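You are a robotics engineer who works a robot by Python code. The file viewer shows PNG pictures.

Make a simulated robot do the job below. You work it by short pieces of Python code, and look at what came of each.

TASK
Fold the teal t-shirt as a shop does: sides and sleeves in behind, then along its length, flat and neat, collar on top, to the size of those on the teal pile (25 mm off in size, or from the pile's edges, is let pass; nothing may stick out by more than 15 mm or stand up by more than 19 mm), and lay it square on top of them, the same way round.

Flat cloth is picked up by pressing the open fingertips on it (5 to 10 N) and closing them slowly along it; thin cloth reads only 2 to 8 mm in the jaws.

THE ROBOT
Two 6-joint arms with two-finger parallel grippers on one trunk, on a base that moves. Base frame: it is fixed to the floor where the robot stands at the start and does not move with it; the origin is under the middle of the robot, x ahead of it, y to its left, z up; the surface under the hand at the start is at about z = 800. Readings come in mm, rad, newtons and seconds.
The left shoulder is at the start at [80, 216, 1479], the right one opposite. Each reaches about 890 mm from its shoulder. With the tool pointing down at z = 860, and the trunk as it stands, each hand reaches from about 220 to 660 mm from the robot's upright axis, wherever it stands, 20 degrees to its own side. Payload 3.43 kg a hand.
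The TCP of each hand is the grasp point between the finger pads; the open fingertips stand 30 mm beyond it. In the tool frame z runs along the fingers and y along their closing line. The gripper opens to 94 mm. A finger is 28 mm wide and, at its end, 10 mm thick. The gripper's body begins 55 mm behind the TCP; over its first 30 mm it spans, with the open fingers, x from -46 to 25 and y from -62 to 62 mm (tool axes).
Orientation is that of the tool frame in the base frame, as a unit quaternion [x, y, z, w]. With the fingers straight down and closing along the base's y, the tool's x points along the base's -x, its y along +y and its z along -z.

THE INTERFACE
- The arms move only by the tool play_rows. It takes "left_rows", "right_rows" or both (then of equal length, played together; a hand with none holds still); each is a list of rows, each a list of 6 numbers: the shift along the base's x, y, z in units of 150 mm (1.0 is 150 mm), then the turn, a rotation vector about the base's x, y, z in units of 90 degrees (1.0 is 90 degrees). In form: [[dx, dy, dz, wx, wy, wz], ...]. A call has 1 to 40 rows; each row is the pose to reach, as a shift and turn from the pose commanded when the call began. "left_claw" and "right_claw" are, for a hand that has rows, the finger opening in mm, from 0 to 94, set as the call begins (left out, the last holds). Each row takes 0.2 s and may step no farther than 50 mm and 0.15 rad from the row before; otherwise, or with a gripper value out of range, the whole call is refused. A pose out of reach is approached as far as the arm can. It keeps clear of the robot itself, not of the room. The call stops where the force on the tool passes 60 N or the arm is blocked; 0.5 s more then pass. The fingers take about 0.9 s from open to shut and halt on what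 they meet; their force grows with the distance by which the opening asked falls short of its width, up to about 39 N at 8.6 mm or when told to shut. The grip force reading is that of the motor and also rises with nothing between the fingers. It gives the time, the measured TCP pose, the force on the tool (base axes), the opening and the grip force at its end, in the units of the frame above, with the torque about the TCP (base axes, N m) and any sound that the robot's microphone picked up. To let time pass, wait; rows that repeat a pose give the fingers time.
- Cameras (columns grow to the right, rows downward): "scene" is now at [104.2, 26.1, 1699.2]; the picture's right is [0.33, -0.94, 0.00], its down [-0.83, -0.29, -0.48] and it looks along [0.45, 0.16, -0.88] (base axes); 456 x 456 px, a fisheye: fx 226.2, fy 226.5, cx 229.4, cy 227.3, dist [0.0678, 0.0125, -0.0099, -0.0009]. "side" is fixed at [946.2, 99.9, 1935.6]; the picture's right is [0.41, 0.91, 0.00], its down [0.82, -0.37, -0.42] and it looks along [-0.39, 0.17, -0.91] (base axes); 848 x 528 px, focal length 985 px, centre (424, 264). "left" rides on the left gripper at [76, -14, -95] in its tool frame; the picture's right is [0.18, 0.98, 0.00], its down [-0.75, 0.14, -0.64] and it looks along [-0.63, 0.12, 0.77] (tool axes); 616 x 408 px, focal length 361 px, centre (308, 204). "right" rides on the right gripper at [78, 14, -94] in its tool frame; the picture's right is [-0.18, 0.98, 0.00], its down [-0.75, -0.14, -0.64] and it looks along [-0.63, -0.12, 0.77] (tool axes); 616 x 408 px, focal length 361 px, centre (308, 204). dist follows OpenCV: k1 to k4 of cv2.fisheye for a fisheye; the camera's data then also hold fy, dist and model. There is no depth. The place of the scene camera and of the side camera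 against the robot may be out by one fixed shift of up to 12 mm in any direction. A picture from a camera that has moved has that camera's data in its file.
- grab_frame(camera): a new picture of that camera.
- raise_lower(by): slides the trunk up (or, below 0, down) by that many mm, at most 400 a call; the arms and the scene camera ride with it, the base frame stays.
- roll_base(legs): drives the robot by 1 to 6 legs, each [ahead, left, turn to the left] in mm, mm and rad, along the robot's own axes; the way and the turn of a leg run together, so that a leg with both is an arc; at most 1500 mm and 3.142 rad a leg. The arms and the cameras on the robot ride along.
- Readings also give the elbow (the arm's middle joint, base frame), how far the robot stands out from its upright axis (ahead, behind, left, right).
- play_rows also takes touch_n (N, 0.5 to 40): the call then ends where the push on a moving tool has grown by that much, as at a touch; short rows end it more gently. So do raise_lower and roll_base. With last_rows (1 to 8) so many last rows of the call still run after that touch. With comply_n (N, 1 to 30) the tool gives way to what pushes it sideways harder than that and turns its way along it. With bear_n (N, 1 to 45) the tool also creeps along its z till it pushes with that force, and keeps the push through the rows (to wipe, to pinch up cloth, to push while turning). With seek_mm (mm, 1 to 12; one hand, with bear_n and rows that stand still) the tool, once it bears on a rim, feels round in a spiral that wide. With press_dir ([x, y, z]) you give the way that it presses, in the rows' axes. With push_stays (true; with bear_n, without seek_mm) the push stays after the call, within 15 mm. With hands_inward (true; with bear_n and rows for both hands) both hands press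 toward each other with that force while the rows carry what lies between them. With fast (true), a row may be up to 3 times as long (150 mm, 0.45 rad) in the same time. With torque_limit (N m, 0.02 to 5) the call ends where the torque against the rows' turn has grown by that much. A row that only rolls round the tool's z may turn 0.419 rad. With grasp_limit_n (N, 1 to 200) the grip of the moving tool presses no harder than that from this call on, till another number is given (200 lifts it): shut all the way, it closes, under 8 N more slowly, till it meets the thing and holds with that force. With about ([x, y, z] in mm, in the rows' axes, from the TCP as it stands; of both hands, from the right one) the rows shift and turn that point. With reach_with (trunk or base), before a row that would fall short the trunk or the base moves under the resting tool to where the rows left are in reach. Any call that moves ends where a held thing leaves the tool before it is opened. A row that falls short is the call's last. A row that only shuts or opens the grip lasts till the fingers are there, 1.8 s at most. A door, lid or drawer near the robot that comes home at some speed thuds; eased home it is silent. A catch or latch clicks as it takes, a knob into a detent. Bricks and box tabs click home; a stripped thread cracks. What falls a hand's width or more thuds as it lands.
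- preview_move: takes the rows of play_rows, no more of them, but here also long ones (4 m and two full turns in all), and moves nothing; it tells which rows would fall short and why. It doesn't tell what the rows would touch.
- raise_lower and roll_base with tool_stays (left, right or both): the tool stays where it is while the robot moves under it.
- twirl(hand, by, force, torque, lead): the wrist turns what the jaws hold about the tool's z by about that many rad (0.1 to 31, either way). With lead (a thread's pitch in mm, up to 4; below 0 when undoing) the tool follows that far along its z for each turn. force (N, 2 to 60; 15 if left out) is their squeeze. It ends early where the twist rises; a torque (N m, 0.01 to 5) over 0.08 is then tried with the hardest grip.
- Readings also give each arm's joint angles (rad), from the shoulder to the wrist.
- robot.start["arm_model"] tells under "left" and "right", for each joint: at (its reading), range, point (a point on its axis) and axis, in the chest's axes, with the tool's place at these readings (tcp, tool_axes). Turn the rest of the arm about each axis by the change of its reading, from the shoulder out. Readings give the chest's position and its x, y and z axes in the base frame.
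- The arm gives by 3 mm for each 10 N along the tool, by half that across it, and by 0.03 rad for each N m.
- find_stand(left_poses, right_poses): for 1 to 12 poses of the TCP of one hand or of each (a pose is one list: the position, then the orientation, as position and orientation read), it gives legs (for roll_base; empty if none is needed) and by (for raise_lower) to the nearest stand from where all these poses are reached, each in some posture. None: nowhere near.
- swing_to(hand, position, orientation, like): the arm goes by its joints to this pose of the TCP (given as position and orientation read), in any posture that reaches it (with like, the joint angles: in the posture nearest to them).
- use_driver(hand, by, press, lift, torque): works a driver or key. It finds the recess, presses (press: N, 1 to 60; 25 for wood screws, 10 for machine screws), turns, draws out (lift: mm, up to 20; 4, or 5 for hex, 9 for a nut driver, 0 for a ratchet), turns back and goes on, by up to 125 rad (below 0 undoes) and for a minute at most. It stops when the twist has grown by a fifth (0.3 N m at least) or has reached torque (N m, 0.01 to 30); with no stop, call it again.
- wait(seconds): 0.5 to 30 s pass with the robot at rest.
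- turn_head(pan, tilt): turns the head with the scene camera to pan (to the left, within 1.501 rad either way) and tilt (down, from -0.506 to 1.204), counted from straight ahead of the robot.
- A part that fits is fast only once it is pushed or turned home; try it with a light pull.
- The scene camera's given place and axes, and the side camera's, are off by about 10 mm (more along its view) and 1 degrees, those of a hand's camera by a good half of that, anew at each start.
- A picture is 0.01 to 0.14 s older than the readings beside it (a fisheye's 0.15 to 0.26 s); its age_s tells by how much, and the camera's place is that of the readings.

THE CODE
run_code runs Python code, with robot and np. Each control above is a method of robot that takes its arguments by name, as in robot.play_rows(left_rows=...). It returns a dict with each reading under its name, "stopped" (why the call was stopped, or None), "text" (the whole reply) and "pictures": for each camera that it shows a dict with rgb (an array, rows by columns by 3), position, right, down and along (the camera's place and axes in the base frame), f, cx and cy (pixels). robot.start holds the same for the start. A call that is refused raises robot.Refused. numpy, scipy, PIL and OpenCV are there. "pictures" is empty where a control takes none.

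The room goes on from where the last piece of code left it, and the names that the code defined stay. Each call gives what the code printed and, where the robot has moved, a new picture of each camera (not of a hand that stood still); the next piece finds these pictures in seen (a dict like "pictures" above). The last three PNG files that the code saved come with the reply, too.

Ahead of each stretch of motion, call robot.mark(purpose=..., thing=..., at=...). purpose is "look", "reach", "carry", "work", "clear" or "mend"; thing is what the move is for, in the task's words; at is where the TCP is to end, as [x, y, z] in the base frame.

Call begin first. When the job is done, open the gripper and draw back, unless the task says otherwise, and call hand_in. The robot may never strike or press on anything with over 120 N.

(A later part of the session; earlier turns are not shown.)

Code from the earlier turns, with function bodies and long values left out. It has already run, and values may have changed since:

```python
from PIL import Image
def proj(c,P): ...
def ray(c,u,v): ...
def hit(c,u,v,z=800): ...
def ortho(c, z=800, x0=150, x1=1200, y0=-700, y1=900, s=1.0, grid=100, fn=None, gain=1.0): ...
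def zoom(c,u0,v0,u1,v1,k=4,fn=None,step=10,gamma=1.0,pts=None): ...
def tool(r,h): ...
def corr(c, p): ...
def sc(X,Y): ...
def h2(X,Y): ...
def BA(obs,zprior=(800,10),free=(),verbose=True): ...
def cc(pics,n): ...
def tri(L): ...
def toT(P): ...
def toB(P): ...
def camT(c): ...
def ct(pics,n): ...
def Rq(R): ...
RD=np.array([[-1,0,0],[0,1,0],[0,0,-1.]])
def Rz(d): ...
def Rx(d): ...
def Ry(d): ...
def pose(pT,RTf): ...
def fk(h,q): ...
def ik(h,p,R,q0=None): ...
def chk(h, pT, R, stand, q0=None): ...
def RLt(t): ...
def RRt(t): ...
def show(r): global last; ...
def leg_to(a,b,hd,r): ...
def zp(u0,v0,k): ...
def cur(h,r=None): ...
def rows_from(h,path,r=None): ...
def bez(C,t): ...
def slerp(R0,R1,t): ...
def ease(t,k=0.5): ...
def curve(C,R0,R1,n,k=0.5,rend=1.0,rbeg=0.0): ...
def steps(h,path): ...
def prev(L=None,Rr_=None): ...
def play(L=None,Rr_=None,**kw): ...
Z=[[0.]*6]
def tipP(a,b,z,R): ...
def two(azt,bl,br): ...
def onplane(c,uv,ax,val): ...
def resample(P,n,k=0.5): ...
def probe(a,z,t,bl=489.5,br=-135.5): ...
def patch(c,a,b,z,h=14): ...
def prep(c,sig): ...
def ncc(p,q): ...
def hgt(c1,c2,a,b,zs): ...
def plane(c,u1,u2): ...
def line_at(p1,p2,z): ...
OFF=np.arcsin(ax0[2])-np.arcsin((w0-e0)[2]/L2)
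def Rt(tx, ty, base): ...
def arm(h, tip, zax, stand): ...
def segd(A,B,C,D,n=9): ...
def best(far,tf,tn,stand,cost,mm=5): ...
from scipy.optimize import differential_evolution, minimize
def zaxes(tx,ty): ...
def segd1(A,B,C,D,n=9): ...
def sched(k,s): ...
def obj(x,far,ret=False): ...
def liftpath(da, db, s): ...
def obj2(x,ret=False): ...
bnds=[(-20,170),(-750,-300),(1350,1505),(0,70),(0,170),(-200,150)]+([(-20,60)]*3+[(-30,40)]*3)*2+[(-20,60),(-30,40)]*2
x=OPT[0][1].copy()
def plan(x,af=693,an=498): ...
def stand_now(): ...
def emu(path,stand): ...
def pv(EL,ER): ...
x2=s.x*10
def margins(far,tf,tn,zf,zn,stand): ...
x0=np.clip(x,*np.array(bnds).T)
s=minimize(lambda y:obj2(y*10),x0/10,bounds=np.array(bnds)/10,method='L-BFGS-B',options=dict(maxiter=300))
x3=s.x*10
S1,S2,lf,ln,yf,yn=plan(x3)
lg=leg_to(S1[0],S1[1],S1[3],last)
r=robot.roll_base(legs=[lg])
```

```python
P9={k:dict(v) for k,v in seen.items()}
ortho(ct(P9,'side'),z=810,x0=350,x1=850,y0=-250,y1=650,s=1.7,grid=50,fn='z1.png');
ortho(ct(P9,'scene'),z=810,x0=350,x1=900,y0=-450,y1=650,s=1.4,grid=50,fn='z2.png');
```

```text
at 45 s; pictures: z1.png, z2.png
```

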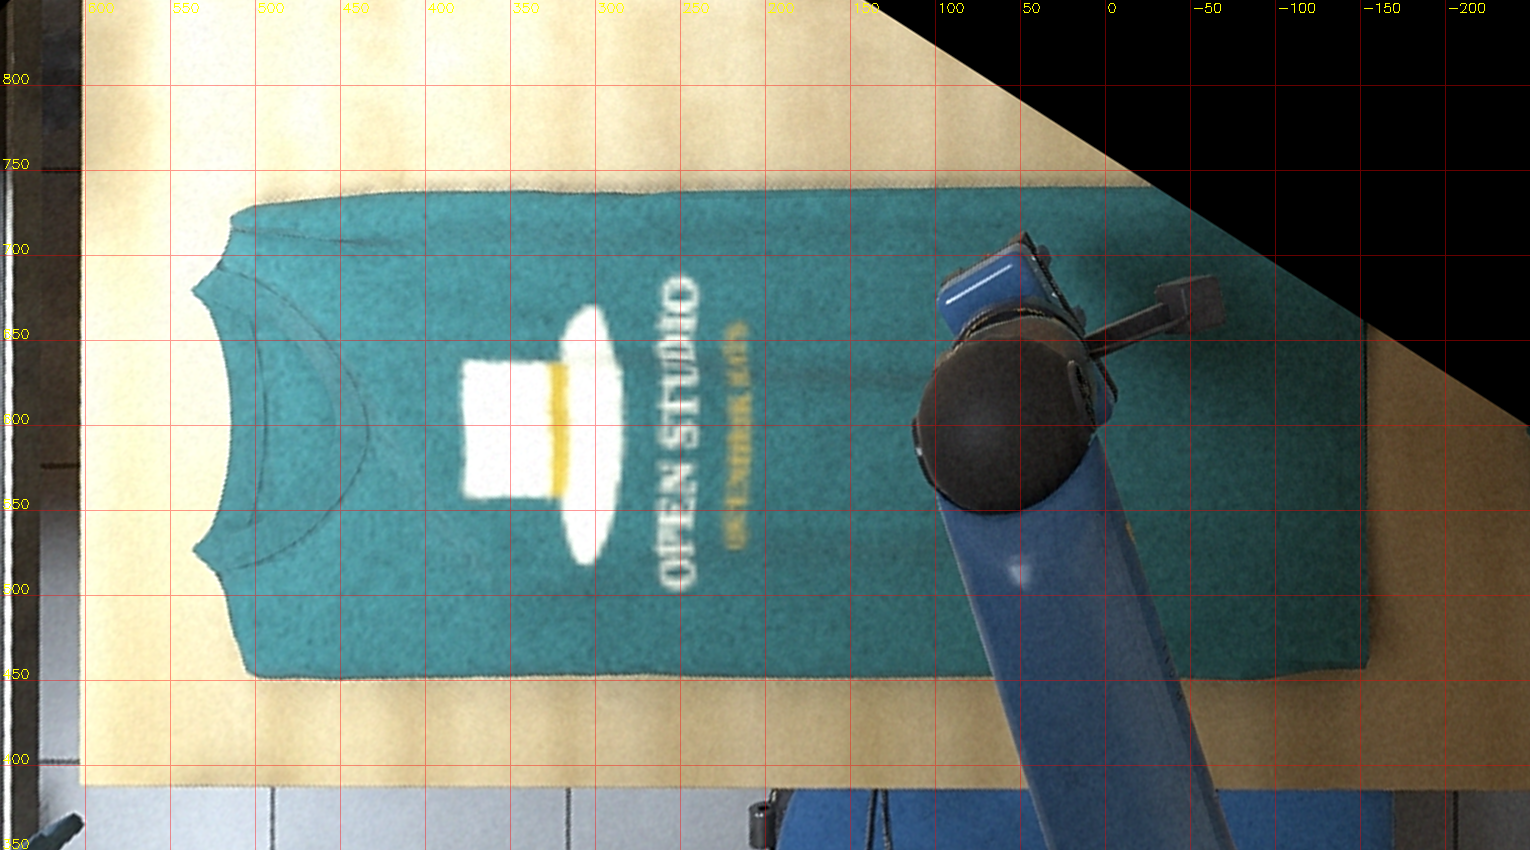

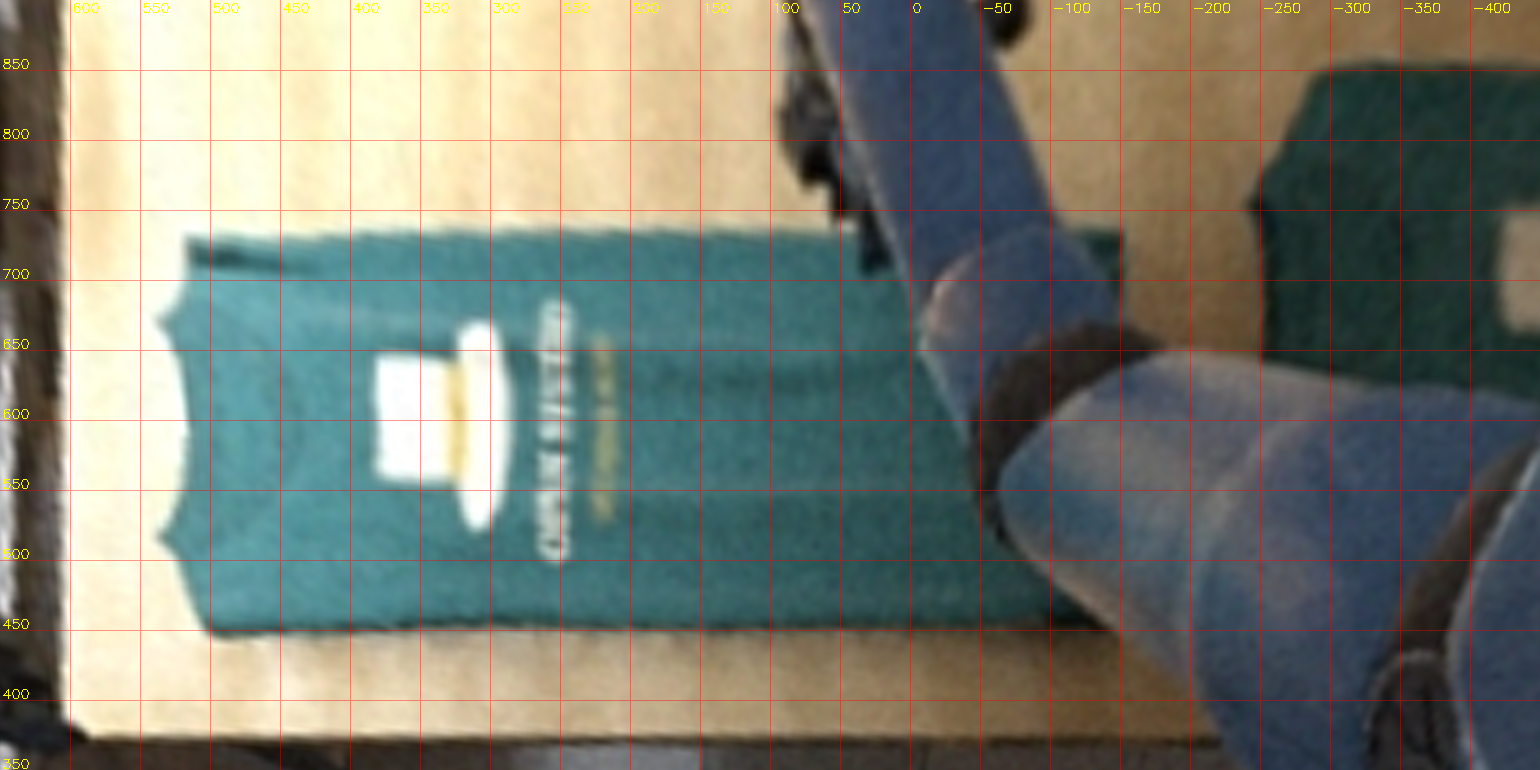

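```python
dz=last['chest position'][2]-1350
pl,Rl=cur('left'); pr,Rr=cur('right')
L=curve([pl,[430,380,1000],[497,174,862+dz]],Rl,RD,16,k=0.5,rend=0.95)
R_=curve([pr,[693,90,960],[694,174,862+dz]],Rr,RD,16,k=0.5,rend=1.0)
print(steps('left',L),steps('right',R_))
t=robot.preview_move(left_rows=rows_from('left',L),right_rows=rows_from('right',R_))['text']; print(t)
if 'every row' in t:
    robot.mark(purpose='reach',thing='teal t-shirt, mid-length line',at=list(toB([694,174,836])))
    r=play(L,R_,left_claw=60,right_claw=60)
    if r['stopped'] is None and min(cur('left')[0][2],cur('right')[0][2])-(last['chest position'][2]-1350)>850:
        r=robot.raise_lower(by=1350-last['chest position'][2]); show(r)
```

```text
[33.054  0.068] [13.178  0.131]
every row is in reach
t 49.0 stopped None
left T [495.8 171.9 992. ] zax [-0.    0.01 -1.  ] F [-0.3  1.6  0.7] gap 60.3 grip 0.1 q [-0.656, 0.459, 0.0, 1.312, -0.003, -1.775, 0.124]
right T [693.1 171.9 991.3] zax [ 0. -0. -1.] F [ 1.9 -1.4  1.2] gap 60.0 grip 0.0 q [-0.035, 0.679, 0.0, 0.934, -0.002, -1.611, 0.574]
base T [27.8  4.8] head 30.73 chest z 1478.8
t 51.2 stopped None
left T [496.  172.2 864. ] zax [-0.  0. -1.] F [-0.1  0.7  0.1] gap 60.3 grip 0.0 q [-0.656, 0.459, 0.0, 1.314, -0.002, -1.775, 0.12]
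right T [692.8 172.6 863.6] zax [ 0. -0. -1.] F [ 2.2 -1.7 -0.7] gap 60.0 grip 0.2 q [-0.035, 0.679, 0.0, 0.935, -0.002, -1.614, 0.571]
base T [27.8  4.8] head 30.73 chest z 1350.2
at 51 s; pictures: scene, right, left, side
```

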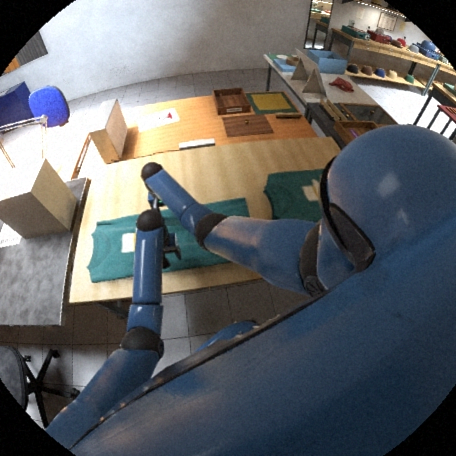

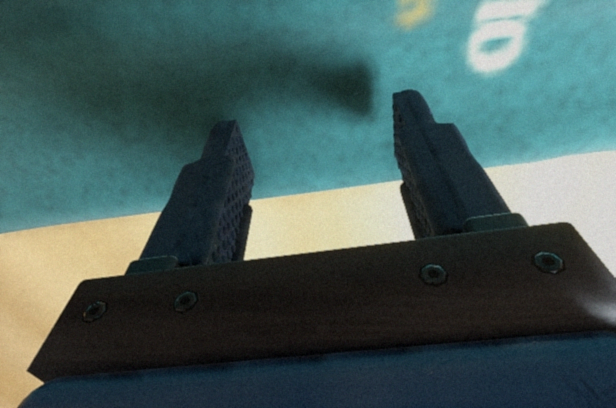

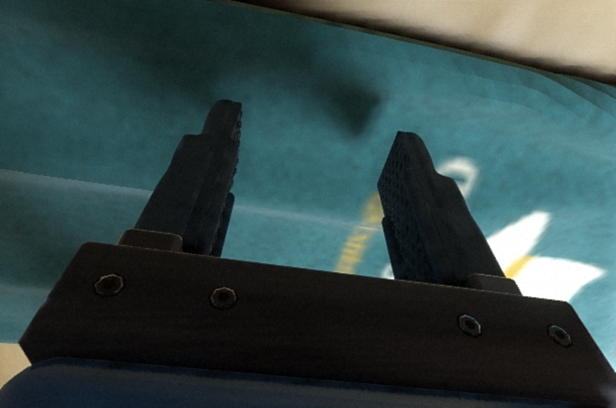

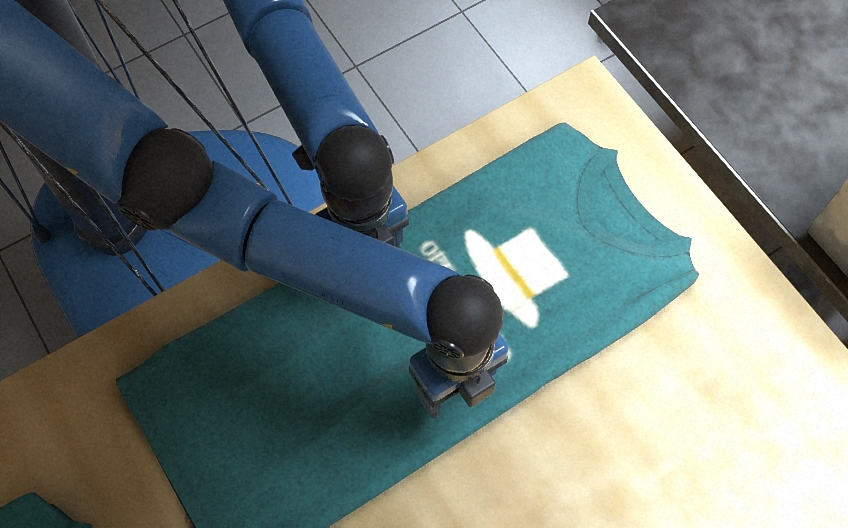

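```python
P10={k:dict(v) for k,v in seen.items()}
print('far edge',hit(ct(P10,'right'),330,186,808),'yellow',hit(ct(P10,'right'),410,15,814),'near edge',hit(ct(P10,'left'),400,36,808))
L=[(np.array([497,174,z]),RD) for z in (854,845,840,838,838,838,838)]
R_=[(np.array([694,174,z]),RD) for z in (854,845,840,838,838,838,838)]
r=play(L,R_,bear_n=8); print(r.get('left_mean force'),r.get('right_mean force'))
if min(r['left_ft_force'][2],r['right_ft_force'][2])>5.5:
    r=robot.play_rows(left_rows=Z*8,right_rows=Z*8,left_claw=0,right_claw=0,bear_n=8,grasp_limit_n=25); show(r)
```

```text
far edge [737.375 172.556 808.   ] yellow [658.467 213.622 814.   ] near edge [454.851 199.157 808.   ]
t 52.7 stopped None
left T [496.6 173.4 833.9] zax [ 0.  0. -1.] F [-0.6  0.9  8.9] gap 60.1 grip 0.1 q [-0.653, 0.459, 0.0, 1.216, -0.002, -1.676, 0.119]
right T [694.5 174.1 834.6] zax [ 0. -0. -1.] F [ 1.5 -0.6  7.3] gap 59.8 grip 0.0 q [-0.035, 0.717, 0.0, 0.771, -0.003, -1.489, 0.571]
base T [27.8  4.8] head 30.73 chest z 1350.2
[-1.08, 0.54, 4.95] [0.96, -0.38, 9.18]
t 56.9 stopped None
left T [497.2 173.5 834.2] zax [ 0.  0. -1.] F [0.3 0.6 7.9] gap 8.1 grip 24.1 q [-0.653, 0.459, 0.0, 1.218, -0.003, -1.674, 0.119]
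right T [695.  173.9 834.7] zax [ 0.01 -0.   -1.  ] F [ 1.1 -2.   7.9] gap 6.9 grip 23.4 q [-0.035, 0.714, 0.0, 0.778, -0.003, -1.491, 0.572]
base T [27.8  4.8] head 30.73 chest z 1350.1
at 57 s; pictures: scene, right, left, side
```

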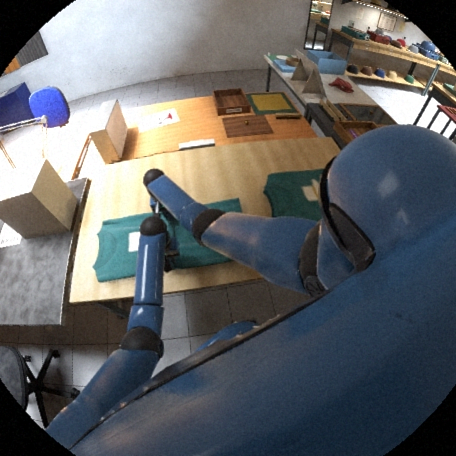

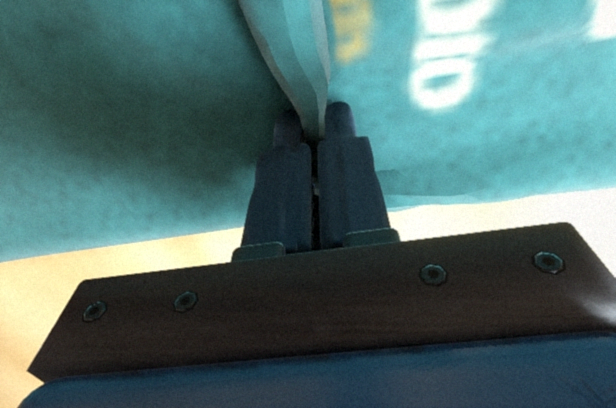

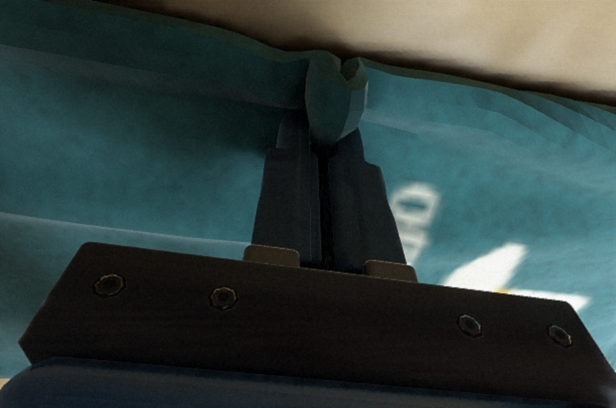

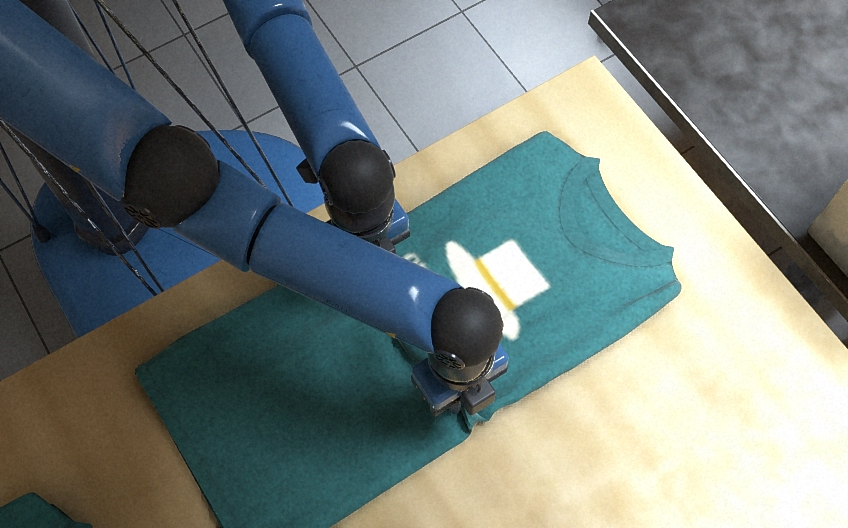

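```python
a2,b2,zc,hd,a1,b1=x3[:6]; K=x3[6:18].reshape(4,3); M=x3[18:22]
n=22; s=np.array([ease(i/n,0.6) for i in range(1,n+1)])
da=93; db=236
z=804+(1164-804)*np.sin(np.clip(s/0.92,0,1)*np.pi/2)**1.0*0.35+(1164-804)*0.65*np.clip(s/0.85,0,1)
b=174+db*s**1.5; a=da*np.clip((s-0.74)/0.26,0,1)**1.3
U=[sched([0,M[i],K[i,0]],s) for i in range(4)]
R_=[tipP(695+a[i]+0.5,b[i],z[i],Rt(U[0][i],U[1][i],RD)) for i in range(n)]
L=[tipP(497+a[i]-0.5,b[i],z[i],Rt(U[2][i],U[3][i],RD)) for i in range(n)]
print(np.c_[a,b,z].round().T,steps('left',L),steps('right',R_))
t=robot.preview_move(left_rows=rows_from('left',L),right_rows=rows_from('right',R_))['text']; print(t)
if 'every row' in t:
    robot.mark(purpose='work',thing='teal t-shirt, fold along its length',at=list(toB(R_[-1][0])))
    r=play(L,R_,grasp_limit_n=200)
```

```text
[[   0.    0.    0.    0.    0.    0.    0.    0.    0.    0.    0.    0.
     0.    0.    0.    9.   23.   40.   56.   70.   83.   93.]
 [ 175.  177.  180.  184.  191.  198.  207.  218.  230.  243.  257.  273.
   288.  305.  321.  337.  353.  367.  381.  392.  402.  410.]
 [ 815.  829.  846.  865.  887.  910.  935.  960.  986. 1012. 1037. 1061.
  1083. 1105. 1124. 1142. 1157. 1164. 1164. 1164. 1164. 1164.]] [27.066  0.086] [26.982  0.083]
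every row is in reach
t 62.6 stopped None
left T [ 586.9  384.8 1173.5] zax [ 0.07  0.84 -0.53] F [-0.4  1.4 -2.8] gap 7.6 grip 22.6 q [-0.572, 0.857, 0.0, 1.288, -1.068, -1.831, -0.482]
right T [ 783.8  383.7 1173.1] zax [ 0.12  0.86 -0.5 ] F [ 0.6 -1.1 -1.4] gap 6.6 grip 22.3 q [-0.023, 1.08, 0.0, 0.805, 0.805, -1.185, 0.595]
base T [27.8  4.8] head 30.73 chest z 1350.1
at 63 s; pictures: scene, right, left, side
```

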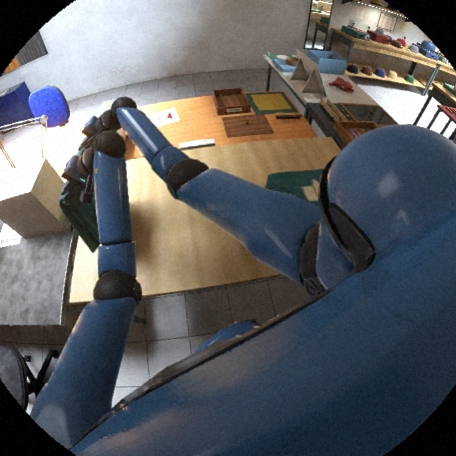

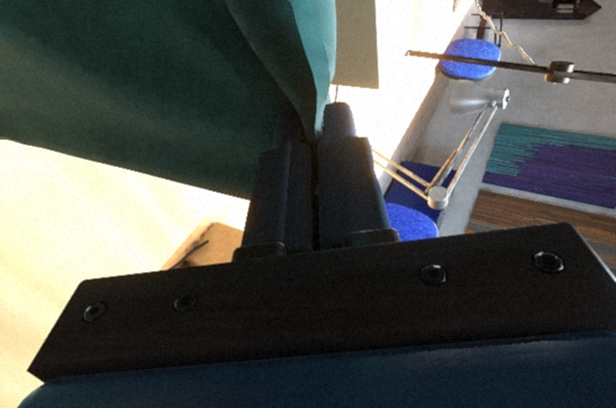

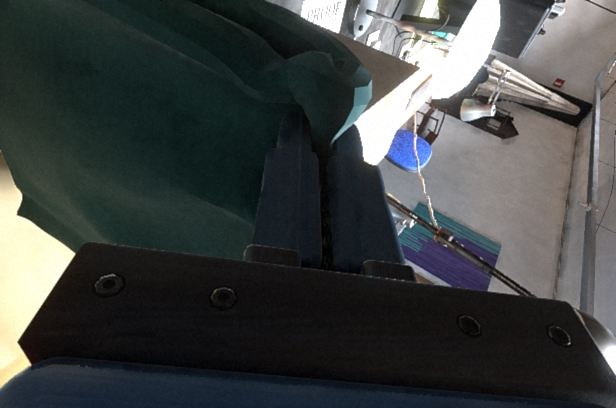

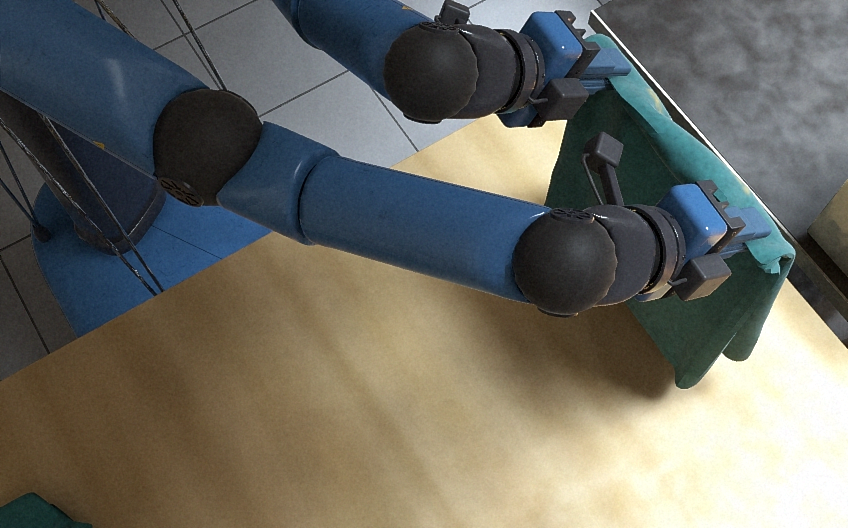

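```python
P11={k:dict(v) for k,v in seen.items()}
zoom(P11['side'],520,10,848,410,3,'z1.png',gamma=0.6,step=20)
zoom(P11['scene'],40,90,160,270,7,'z2.png',gamma=0.55)
a=zoom(P11['left'],0,0,400,270,2,gamma=0.45,step=20); b=zoom(P11['right'],0,0,400,270,2,gamma=0.45,step=20)
Image.fromarray(np.hstack([a,b])).save('z3.png')
sd=ct(P11,'side')
for nm,uv in [('hem far',(683,387)),('collar far',(738,360)),('hem near',(548,205)),('fold far',(785,262)),('fold near',(598,38))]:
    print(nm,[onplane(sd,uv,0,a).round() for a in ((820,832,845) if 'far' in nm else (535,548,560))])
```

```text
hem far [array([820., 430., 749.]), array([832., 389., 853.]), array([845., 344., 966.])]
collar far [array([820., 553., 658.]), array([832., 501., 770.]), array([845., 444., 892.])]
hem near [array([535., 423., 785.]), array([548., 409., 820.]), array([560., 396., 853.])]
fold far [array([ 820.,  436., 1116.]), array([ 832.,  394., 1188.]), array([ 845.,  348., 1266.])]
fold near [array([ 535.,  437., 1127.]), array([ 548.,  422., 1151.]), array([ 560.,  408., 1174.])]
at 63 s; pictures: z1.png, z2.png, z3.png
```

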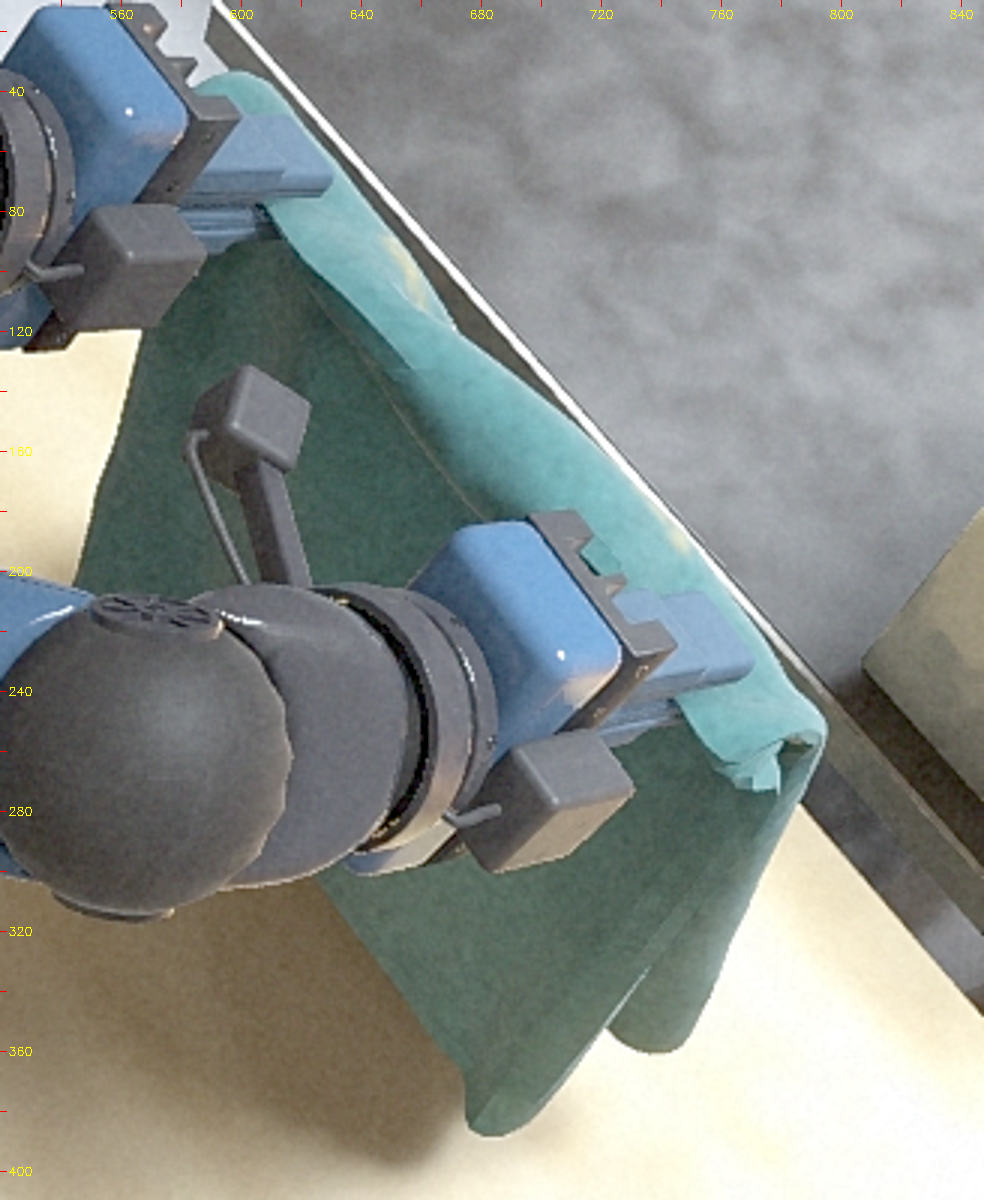

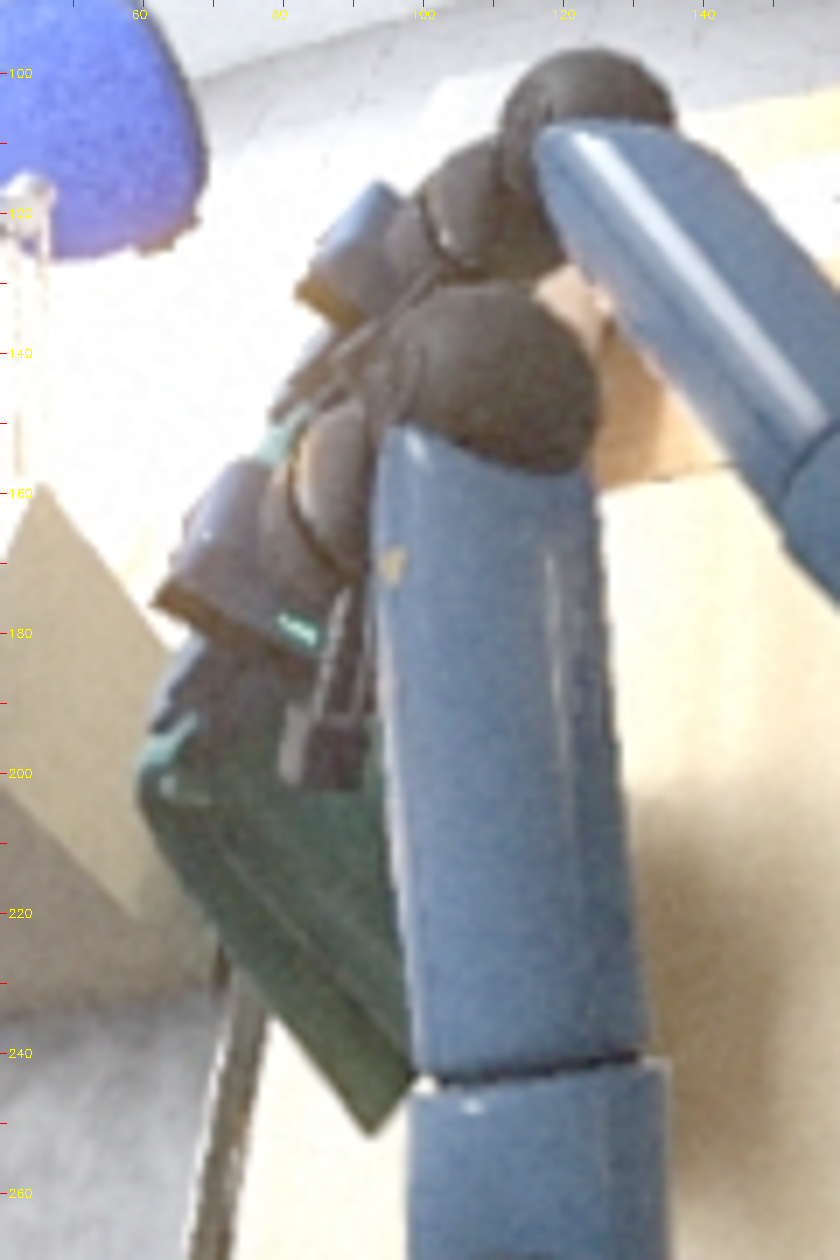

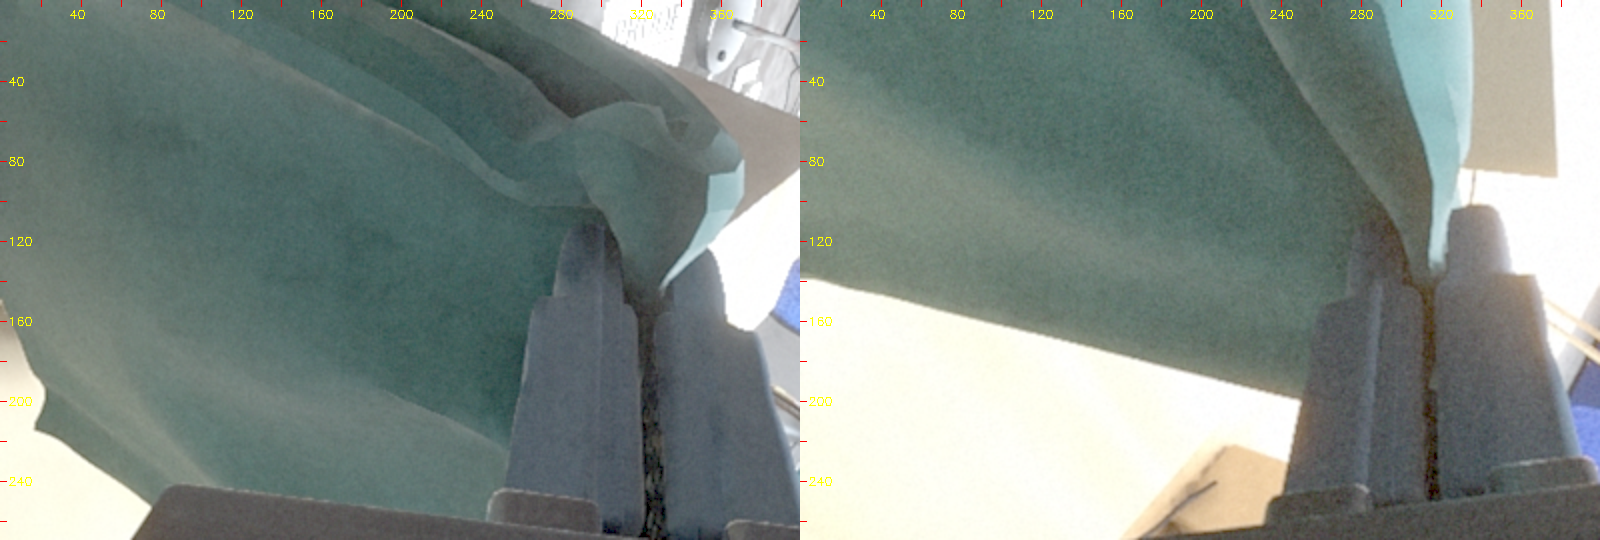

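```python
robot.mark(purpose='carry',thing='teal t-shirt to the teal pile',at=list(toB([772,-260,1173])))
lg=leg_to(17,-638,30.7,last); print(lg)
r=robot.roll_base(legs=[lg]); show(r); print(r['text'][:200])
```

```text
[-337.63209100826265, -547.0635529173994, -0.0005575794781945698]
t 67.3 stopped None
left T [ 571.1 -266.4 1173.2] zax [ 0.08  0.84 -0.53] F [ 0.4  1.7 -2.6] gap 7.6 grip 22.5 q [-0.572, 0.859, 0.0, 1.288, -1.068, -1.831, -0.48]
right T [ 768.4 -269.3 1172.6] zax [ 0.13  0.86 -0.5 ] F [-0.9 -2.3 -2. ] gap 6.6 grip 22.6 q [-0.024, 1.086, 0.0, 0.798, 0.803, -1.185, 0.595]
base T [   7.9 -639.7] head 30.04 chest z 1350.0
time: 67.3
left_position: [602.6, -184.3, 1173.2]
left_orientation: [-0.037, 0.875, 0.483, -0.002]
left_ft_force: [0.2, 1.7, -2.6]
left_ft_torque: [0.23, 0.21, -0.06]
left_finger_gap: 7.6
left_grasp_f
at 67 s; pictures: scene, right, left, side
```

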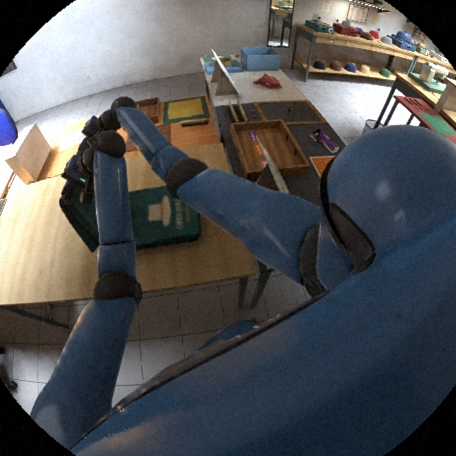

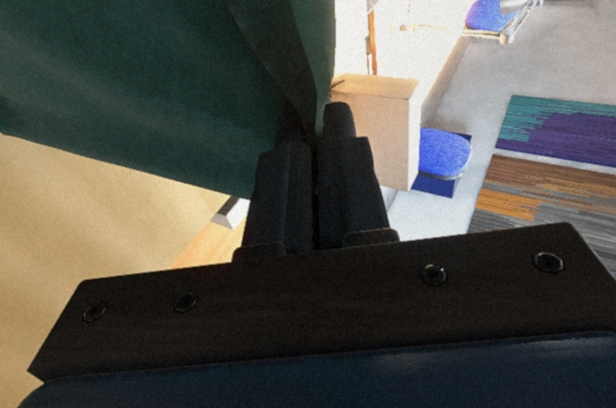

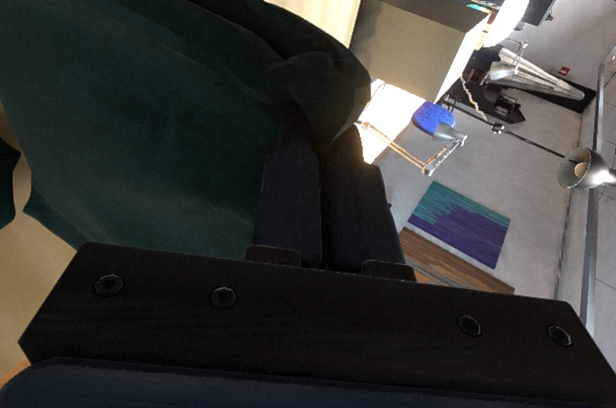

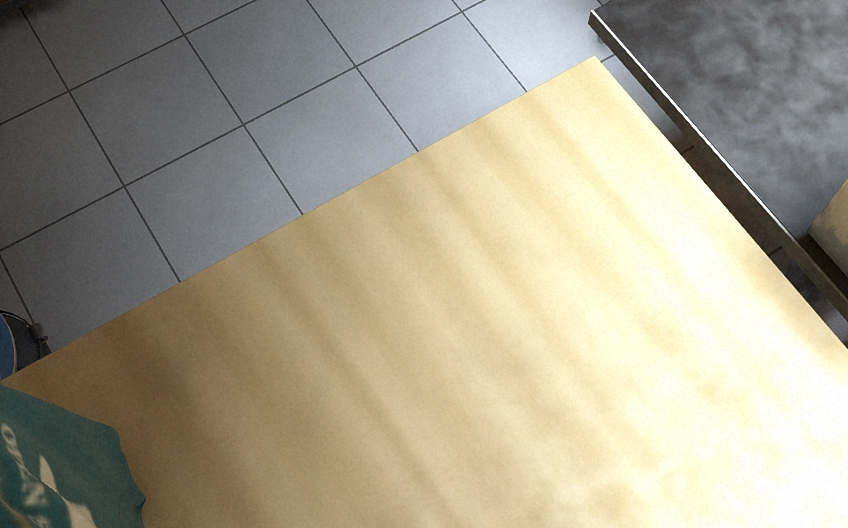

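```python
P12={k:dict(v) for k,v in seen.items()}
ortho(ct(P12,'scene'),z=855,x0=350,x1=900,y0=-800,y1=-130,s=1.8,grid=50,gain=2.2,fn='z1.png')
zoom(P12['side'],0,360,180,528,6,'z2.png',gamma=0.6)
a=zoom(P12['left'],0,60,160,270,5,gamma=0.45); b=zoom(P12['scene'],50,150,220,290,7,gamma=0.5)
a=np.pad(a,((0,max(0,b.shape[0]-a.shape[0])),(0,0),(0,0))); b=np.pad(b,((0,a.shape[0]-b.shape[0]),(0,0),(0,0)))
Image.fromarray(np.hstack([a,b])).save('z3.png')
```

```text
at 67 s; pictures: z1.png, z2.png, z3.png
```

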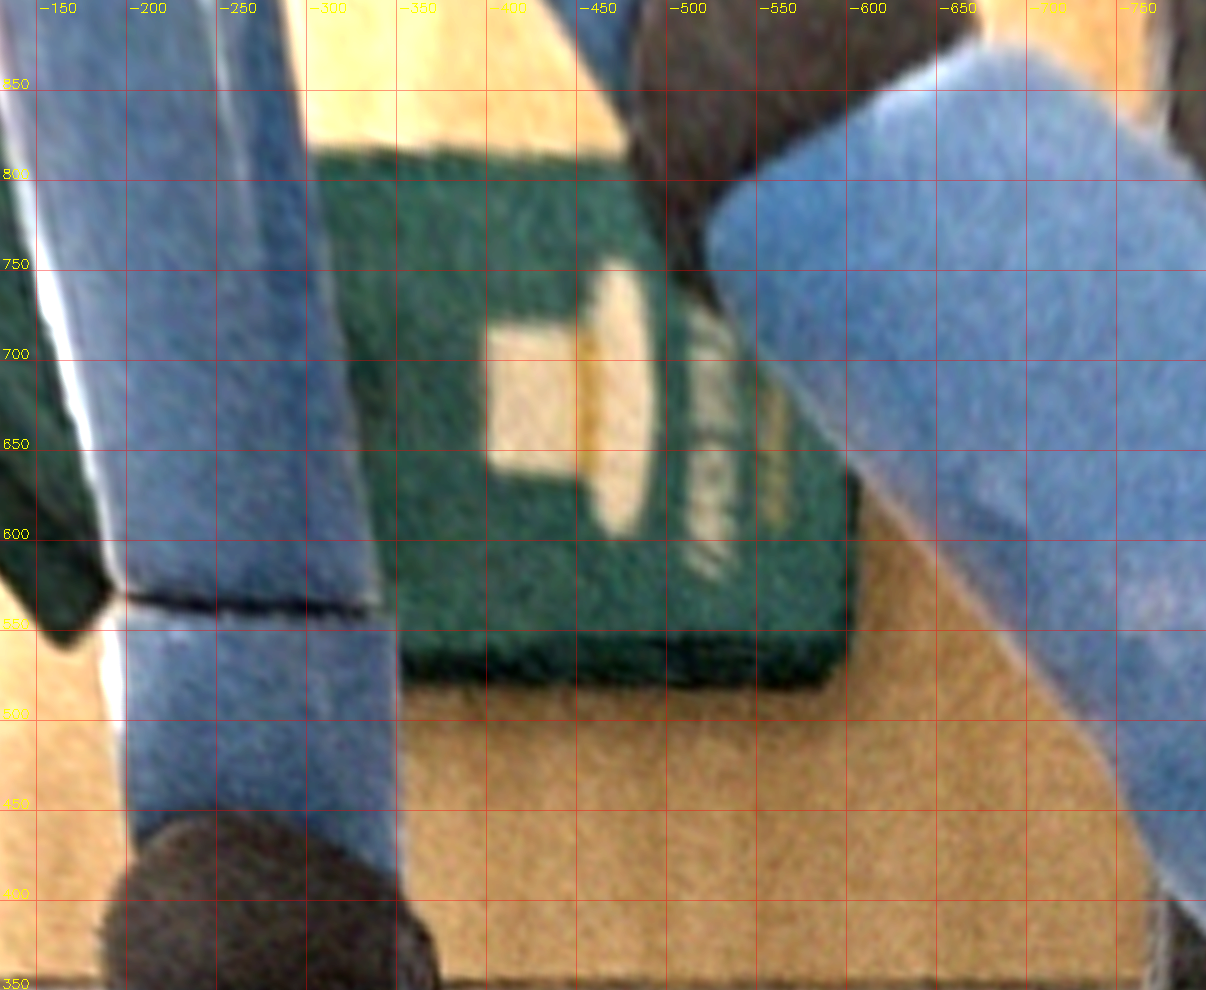

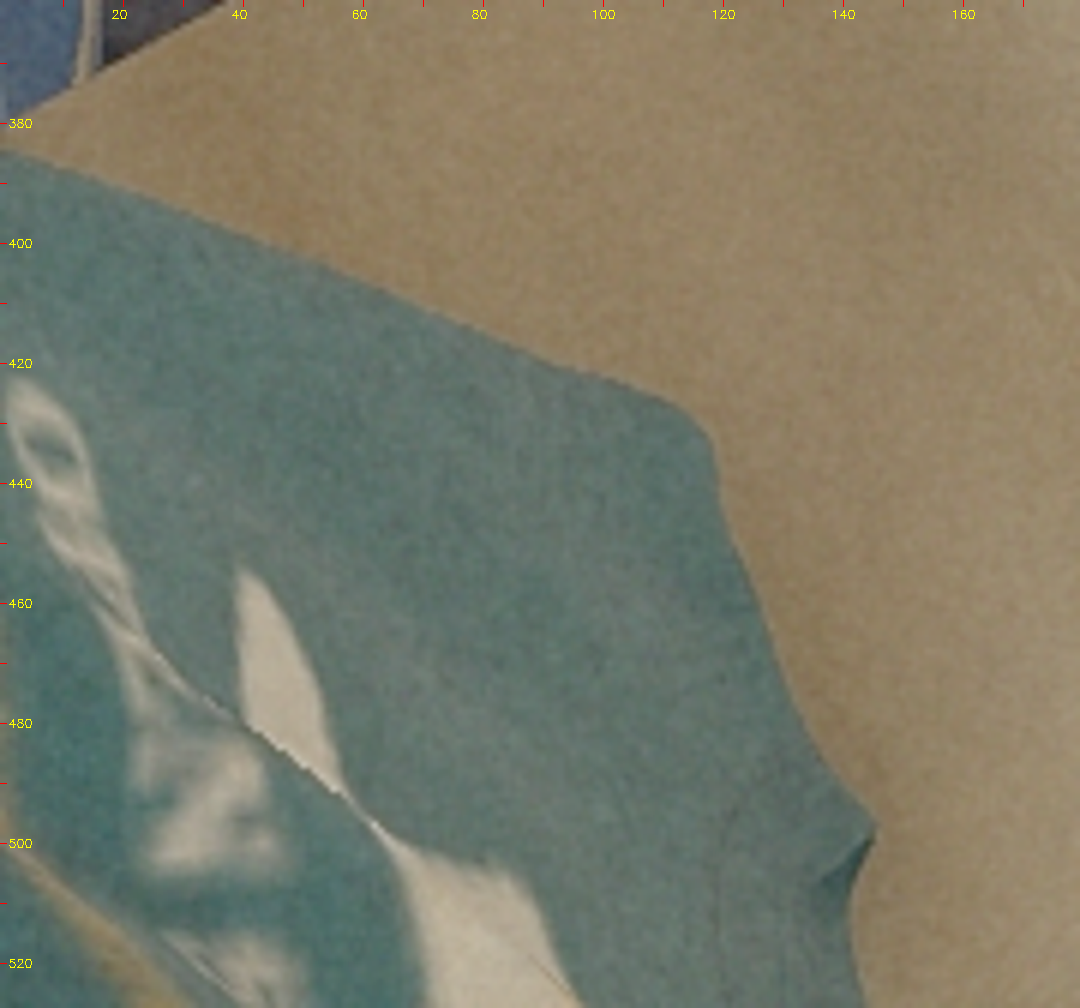

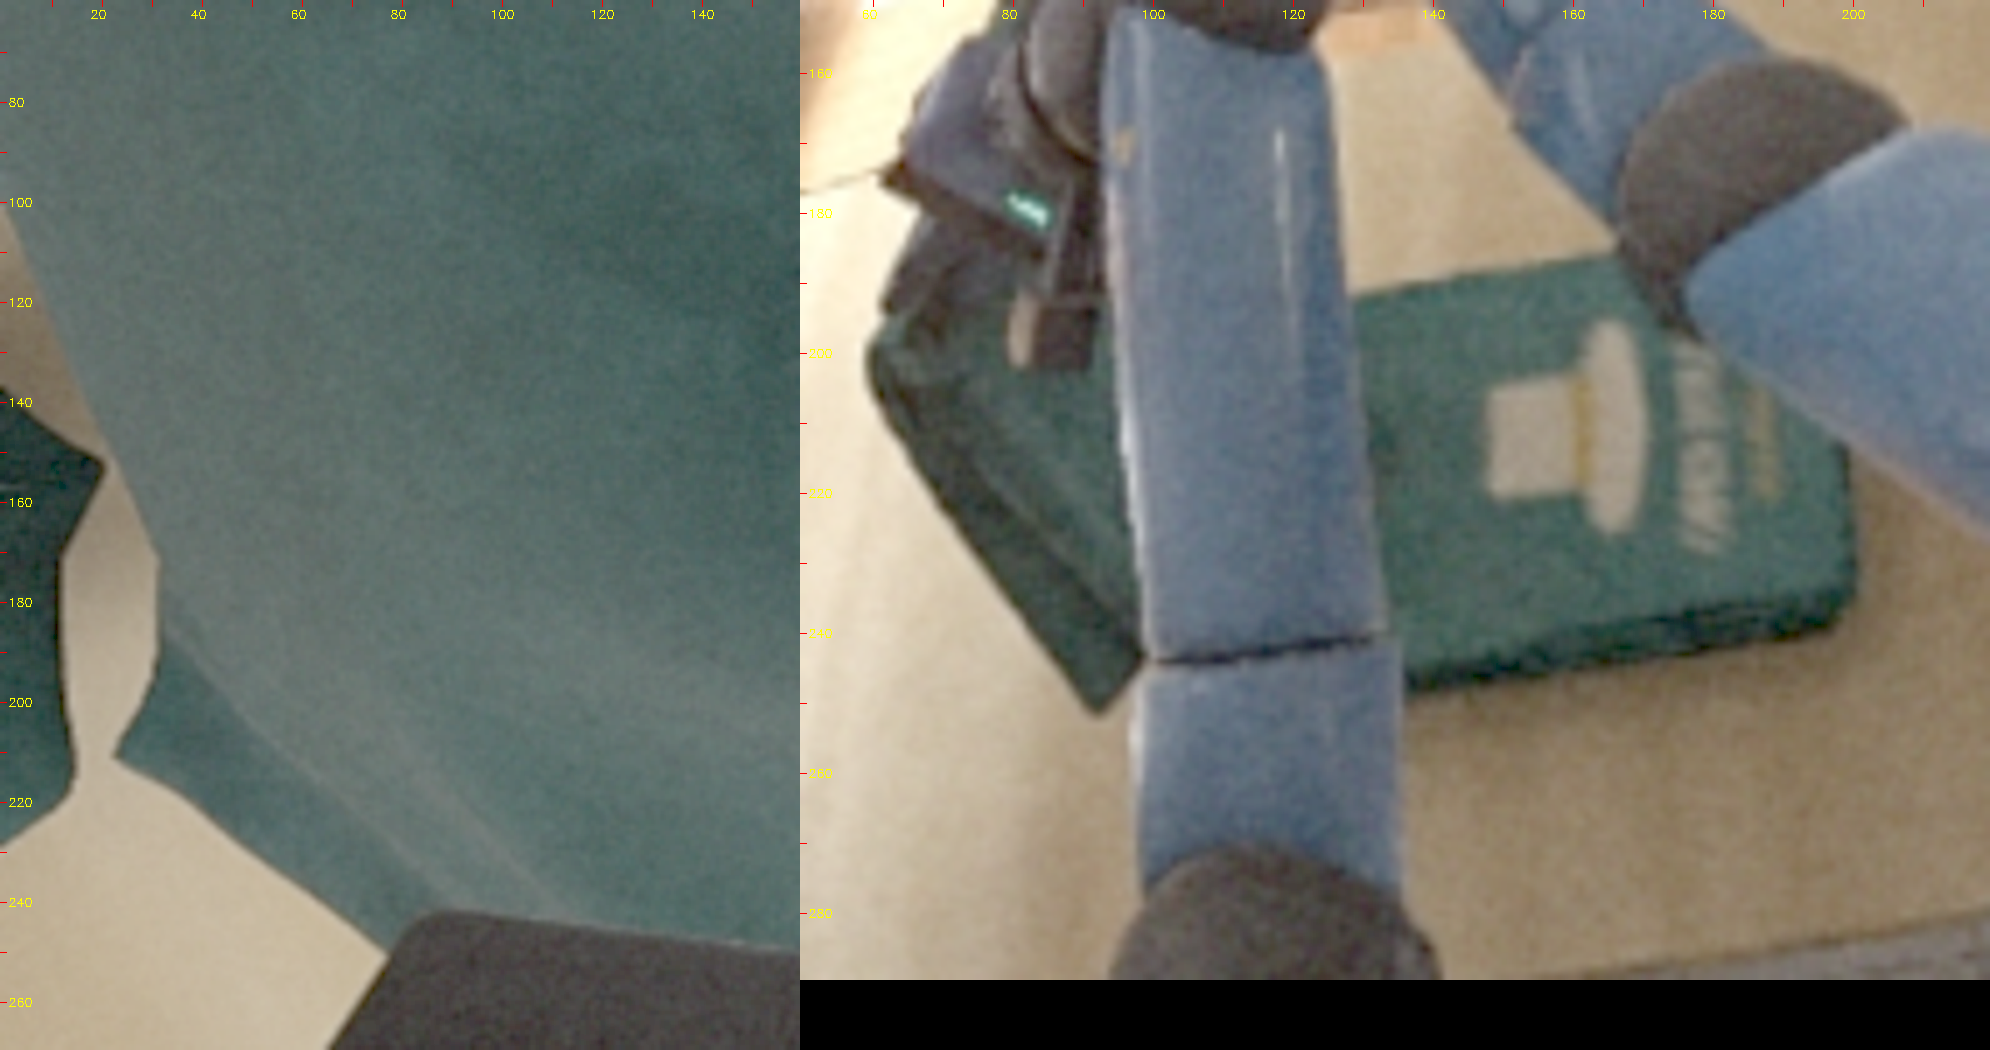

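```python
K=x3[6:18].reshape(4,3).copy(); K[3]=[4,7,4]
W_=np.array([[-241,1158,0],[-262,1149,0.05],[-288,1139,0.125],[-420,1020,0.52],[-552,903,0.92],[-576,884,1.0]],float)
def laypath(Q,sa=None):
    L=[];R_=[]
    for b,z,s in Q:
        T=[sched(k,min(s,1)) for k in K]; w=min(1,s/0.25)
        R_.append(tipP(772.3+(AF-772.3)*w,b-2*(1-w),z,Rt(T[0],T[1],RD))); L.append(tipP(573.5+(AN-573.5)*w,b,z,Rt(T[2],T[3],RD)))
    return L,R_
AF,AN=780,577
Q=resample(W_[:-1],22,0.45)
L,R_=laypath(Q); Le,Re=laypath([W_[-1],[-604,893,1],[-600,930,1]])
print(steps('left',L),steps('right',R_))
t=robot.preview_move(left_rows=rows_from('left',L+Le),right_rows=rows_from('right',R_+Re))['text']; print(t)
if 'every row' in t:
    robot.mark(purpose='carry',thing='teal t-shirt onto the teal pile',at=list(toB(Re[0][0])))
    r=play(L,R_)
```

```text
[21.135  0.052] [21.581  0.032]
every row is in reach
t 73.7 stopped None
left T [ 574.5 -557.5  932.7] zax [ 0.08  0.15 -0.98] F [ 0.4  1.5 -0.6] gap 7.3 grip 21.0 q [-0.815, 0.836, 0.0, 0.852, -0.171, -1.651, 0.272]
right T [ 780.1 -567.6  930.2] zax [-0.02  0.46 -0.89] F [-1.2 -0.  -1.7] gap 6.6 grip 22.9 q [0.321, 0.822, 0.0, 0.808, 0.476, -1.543, 0.204]
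base T [   8. -640.] head 29.93 chest z 1350.1
at 74 s; pictures: scene, right, left, side
```

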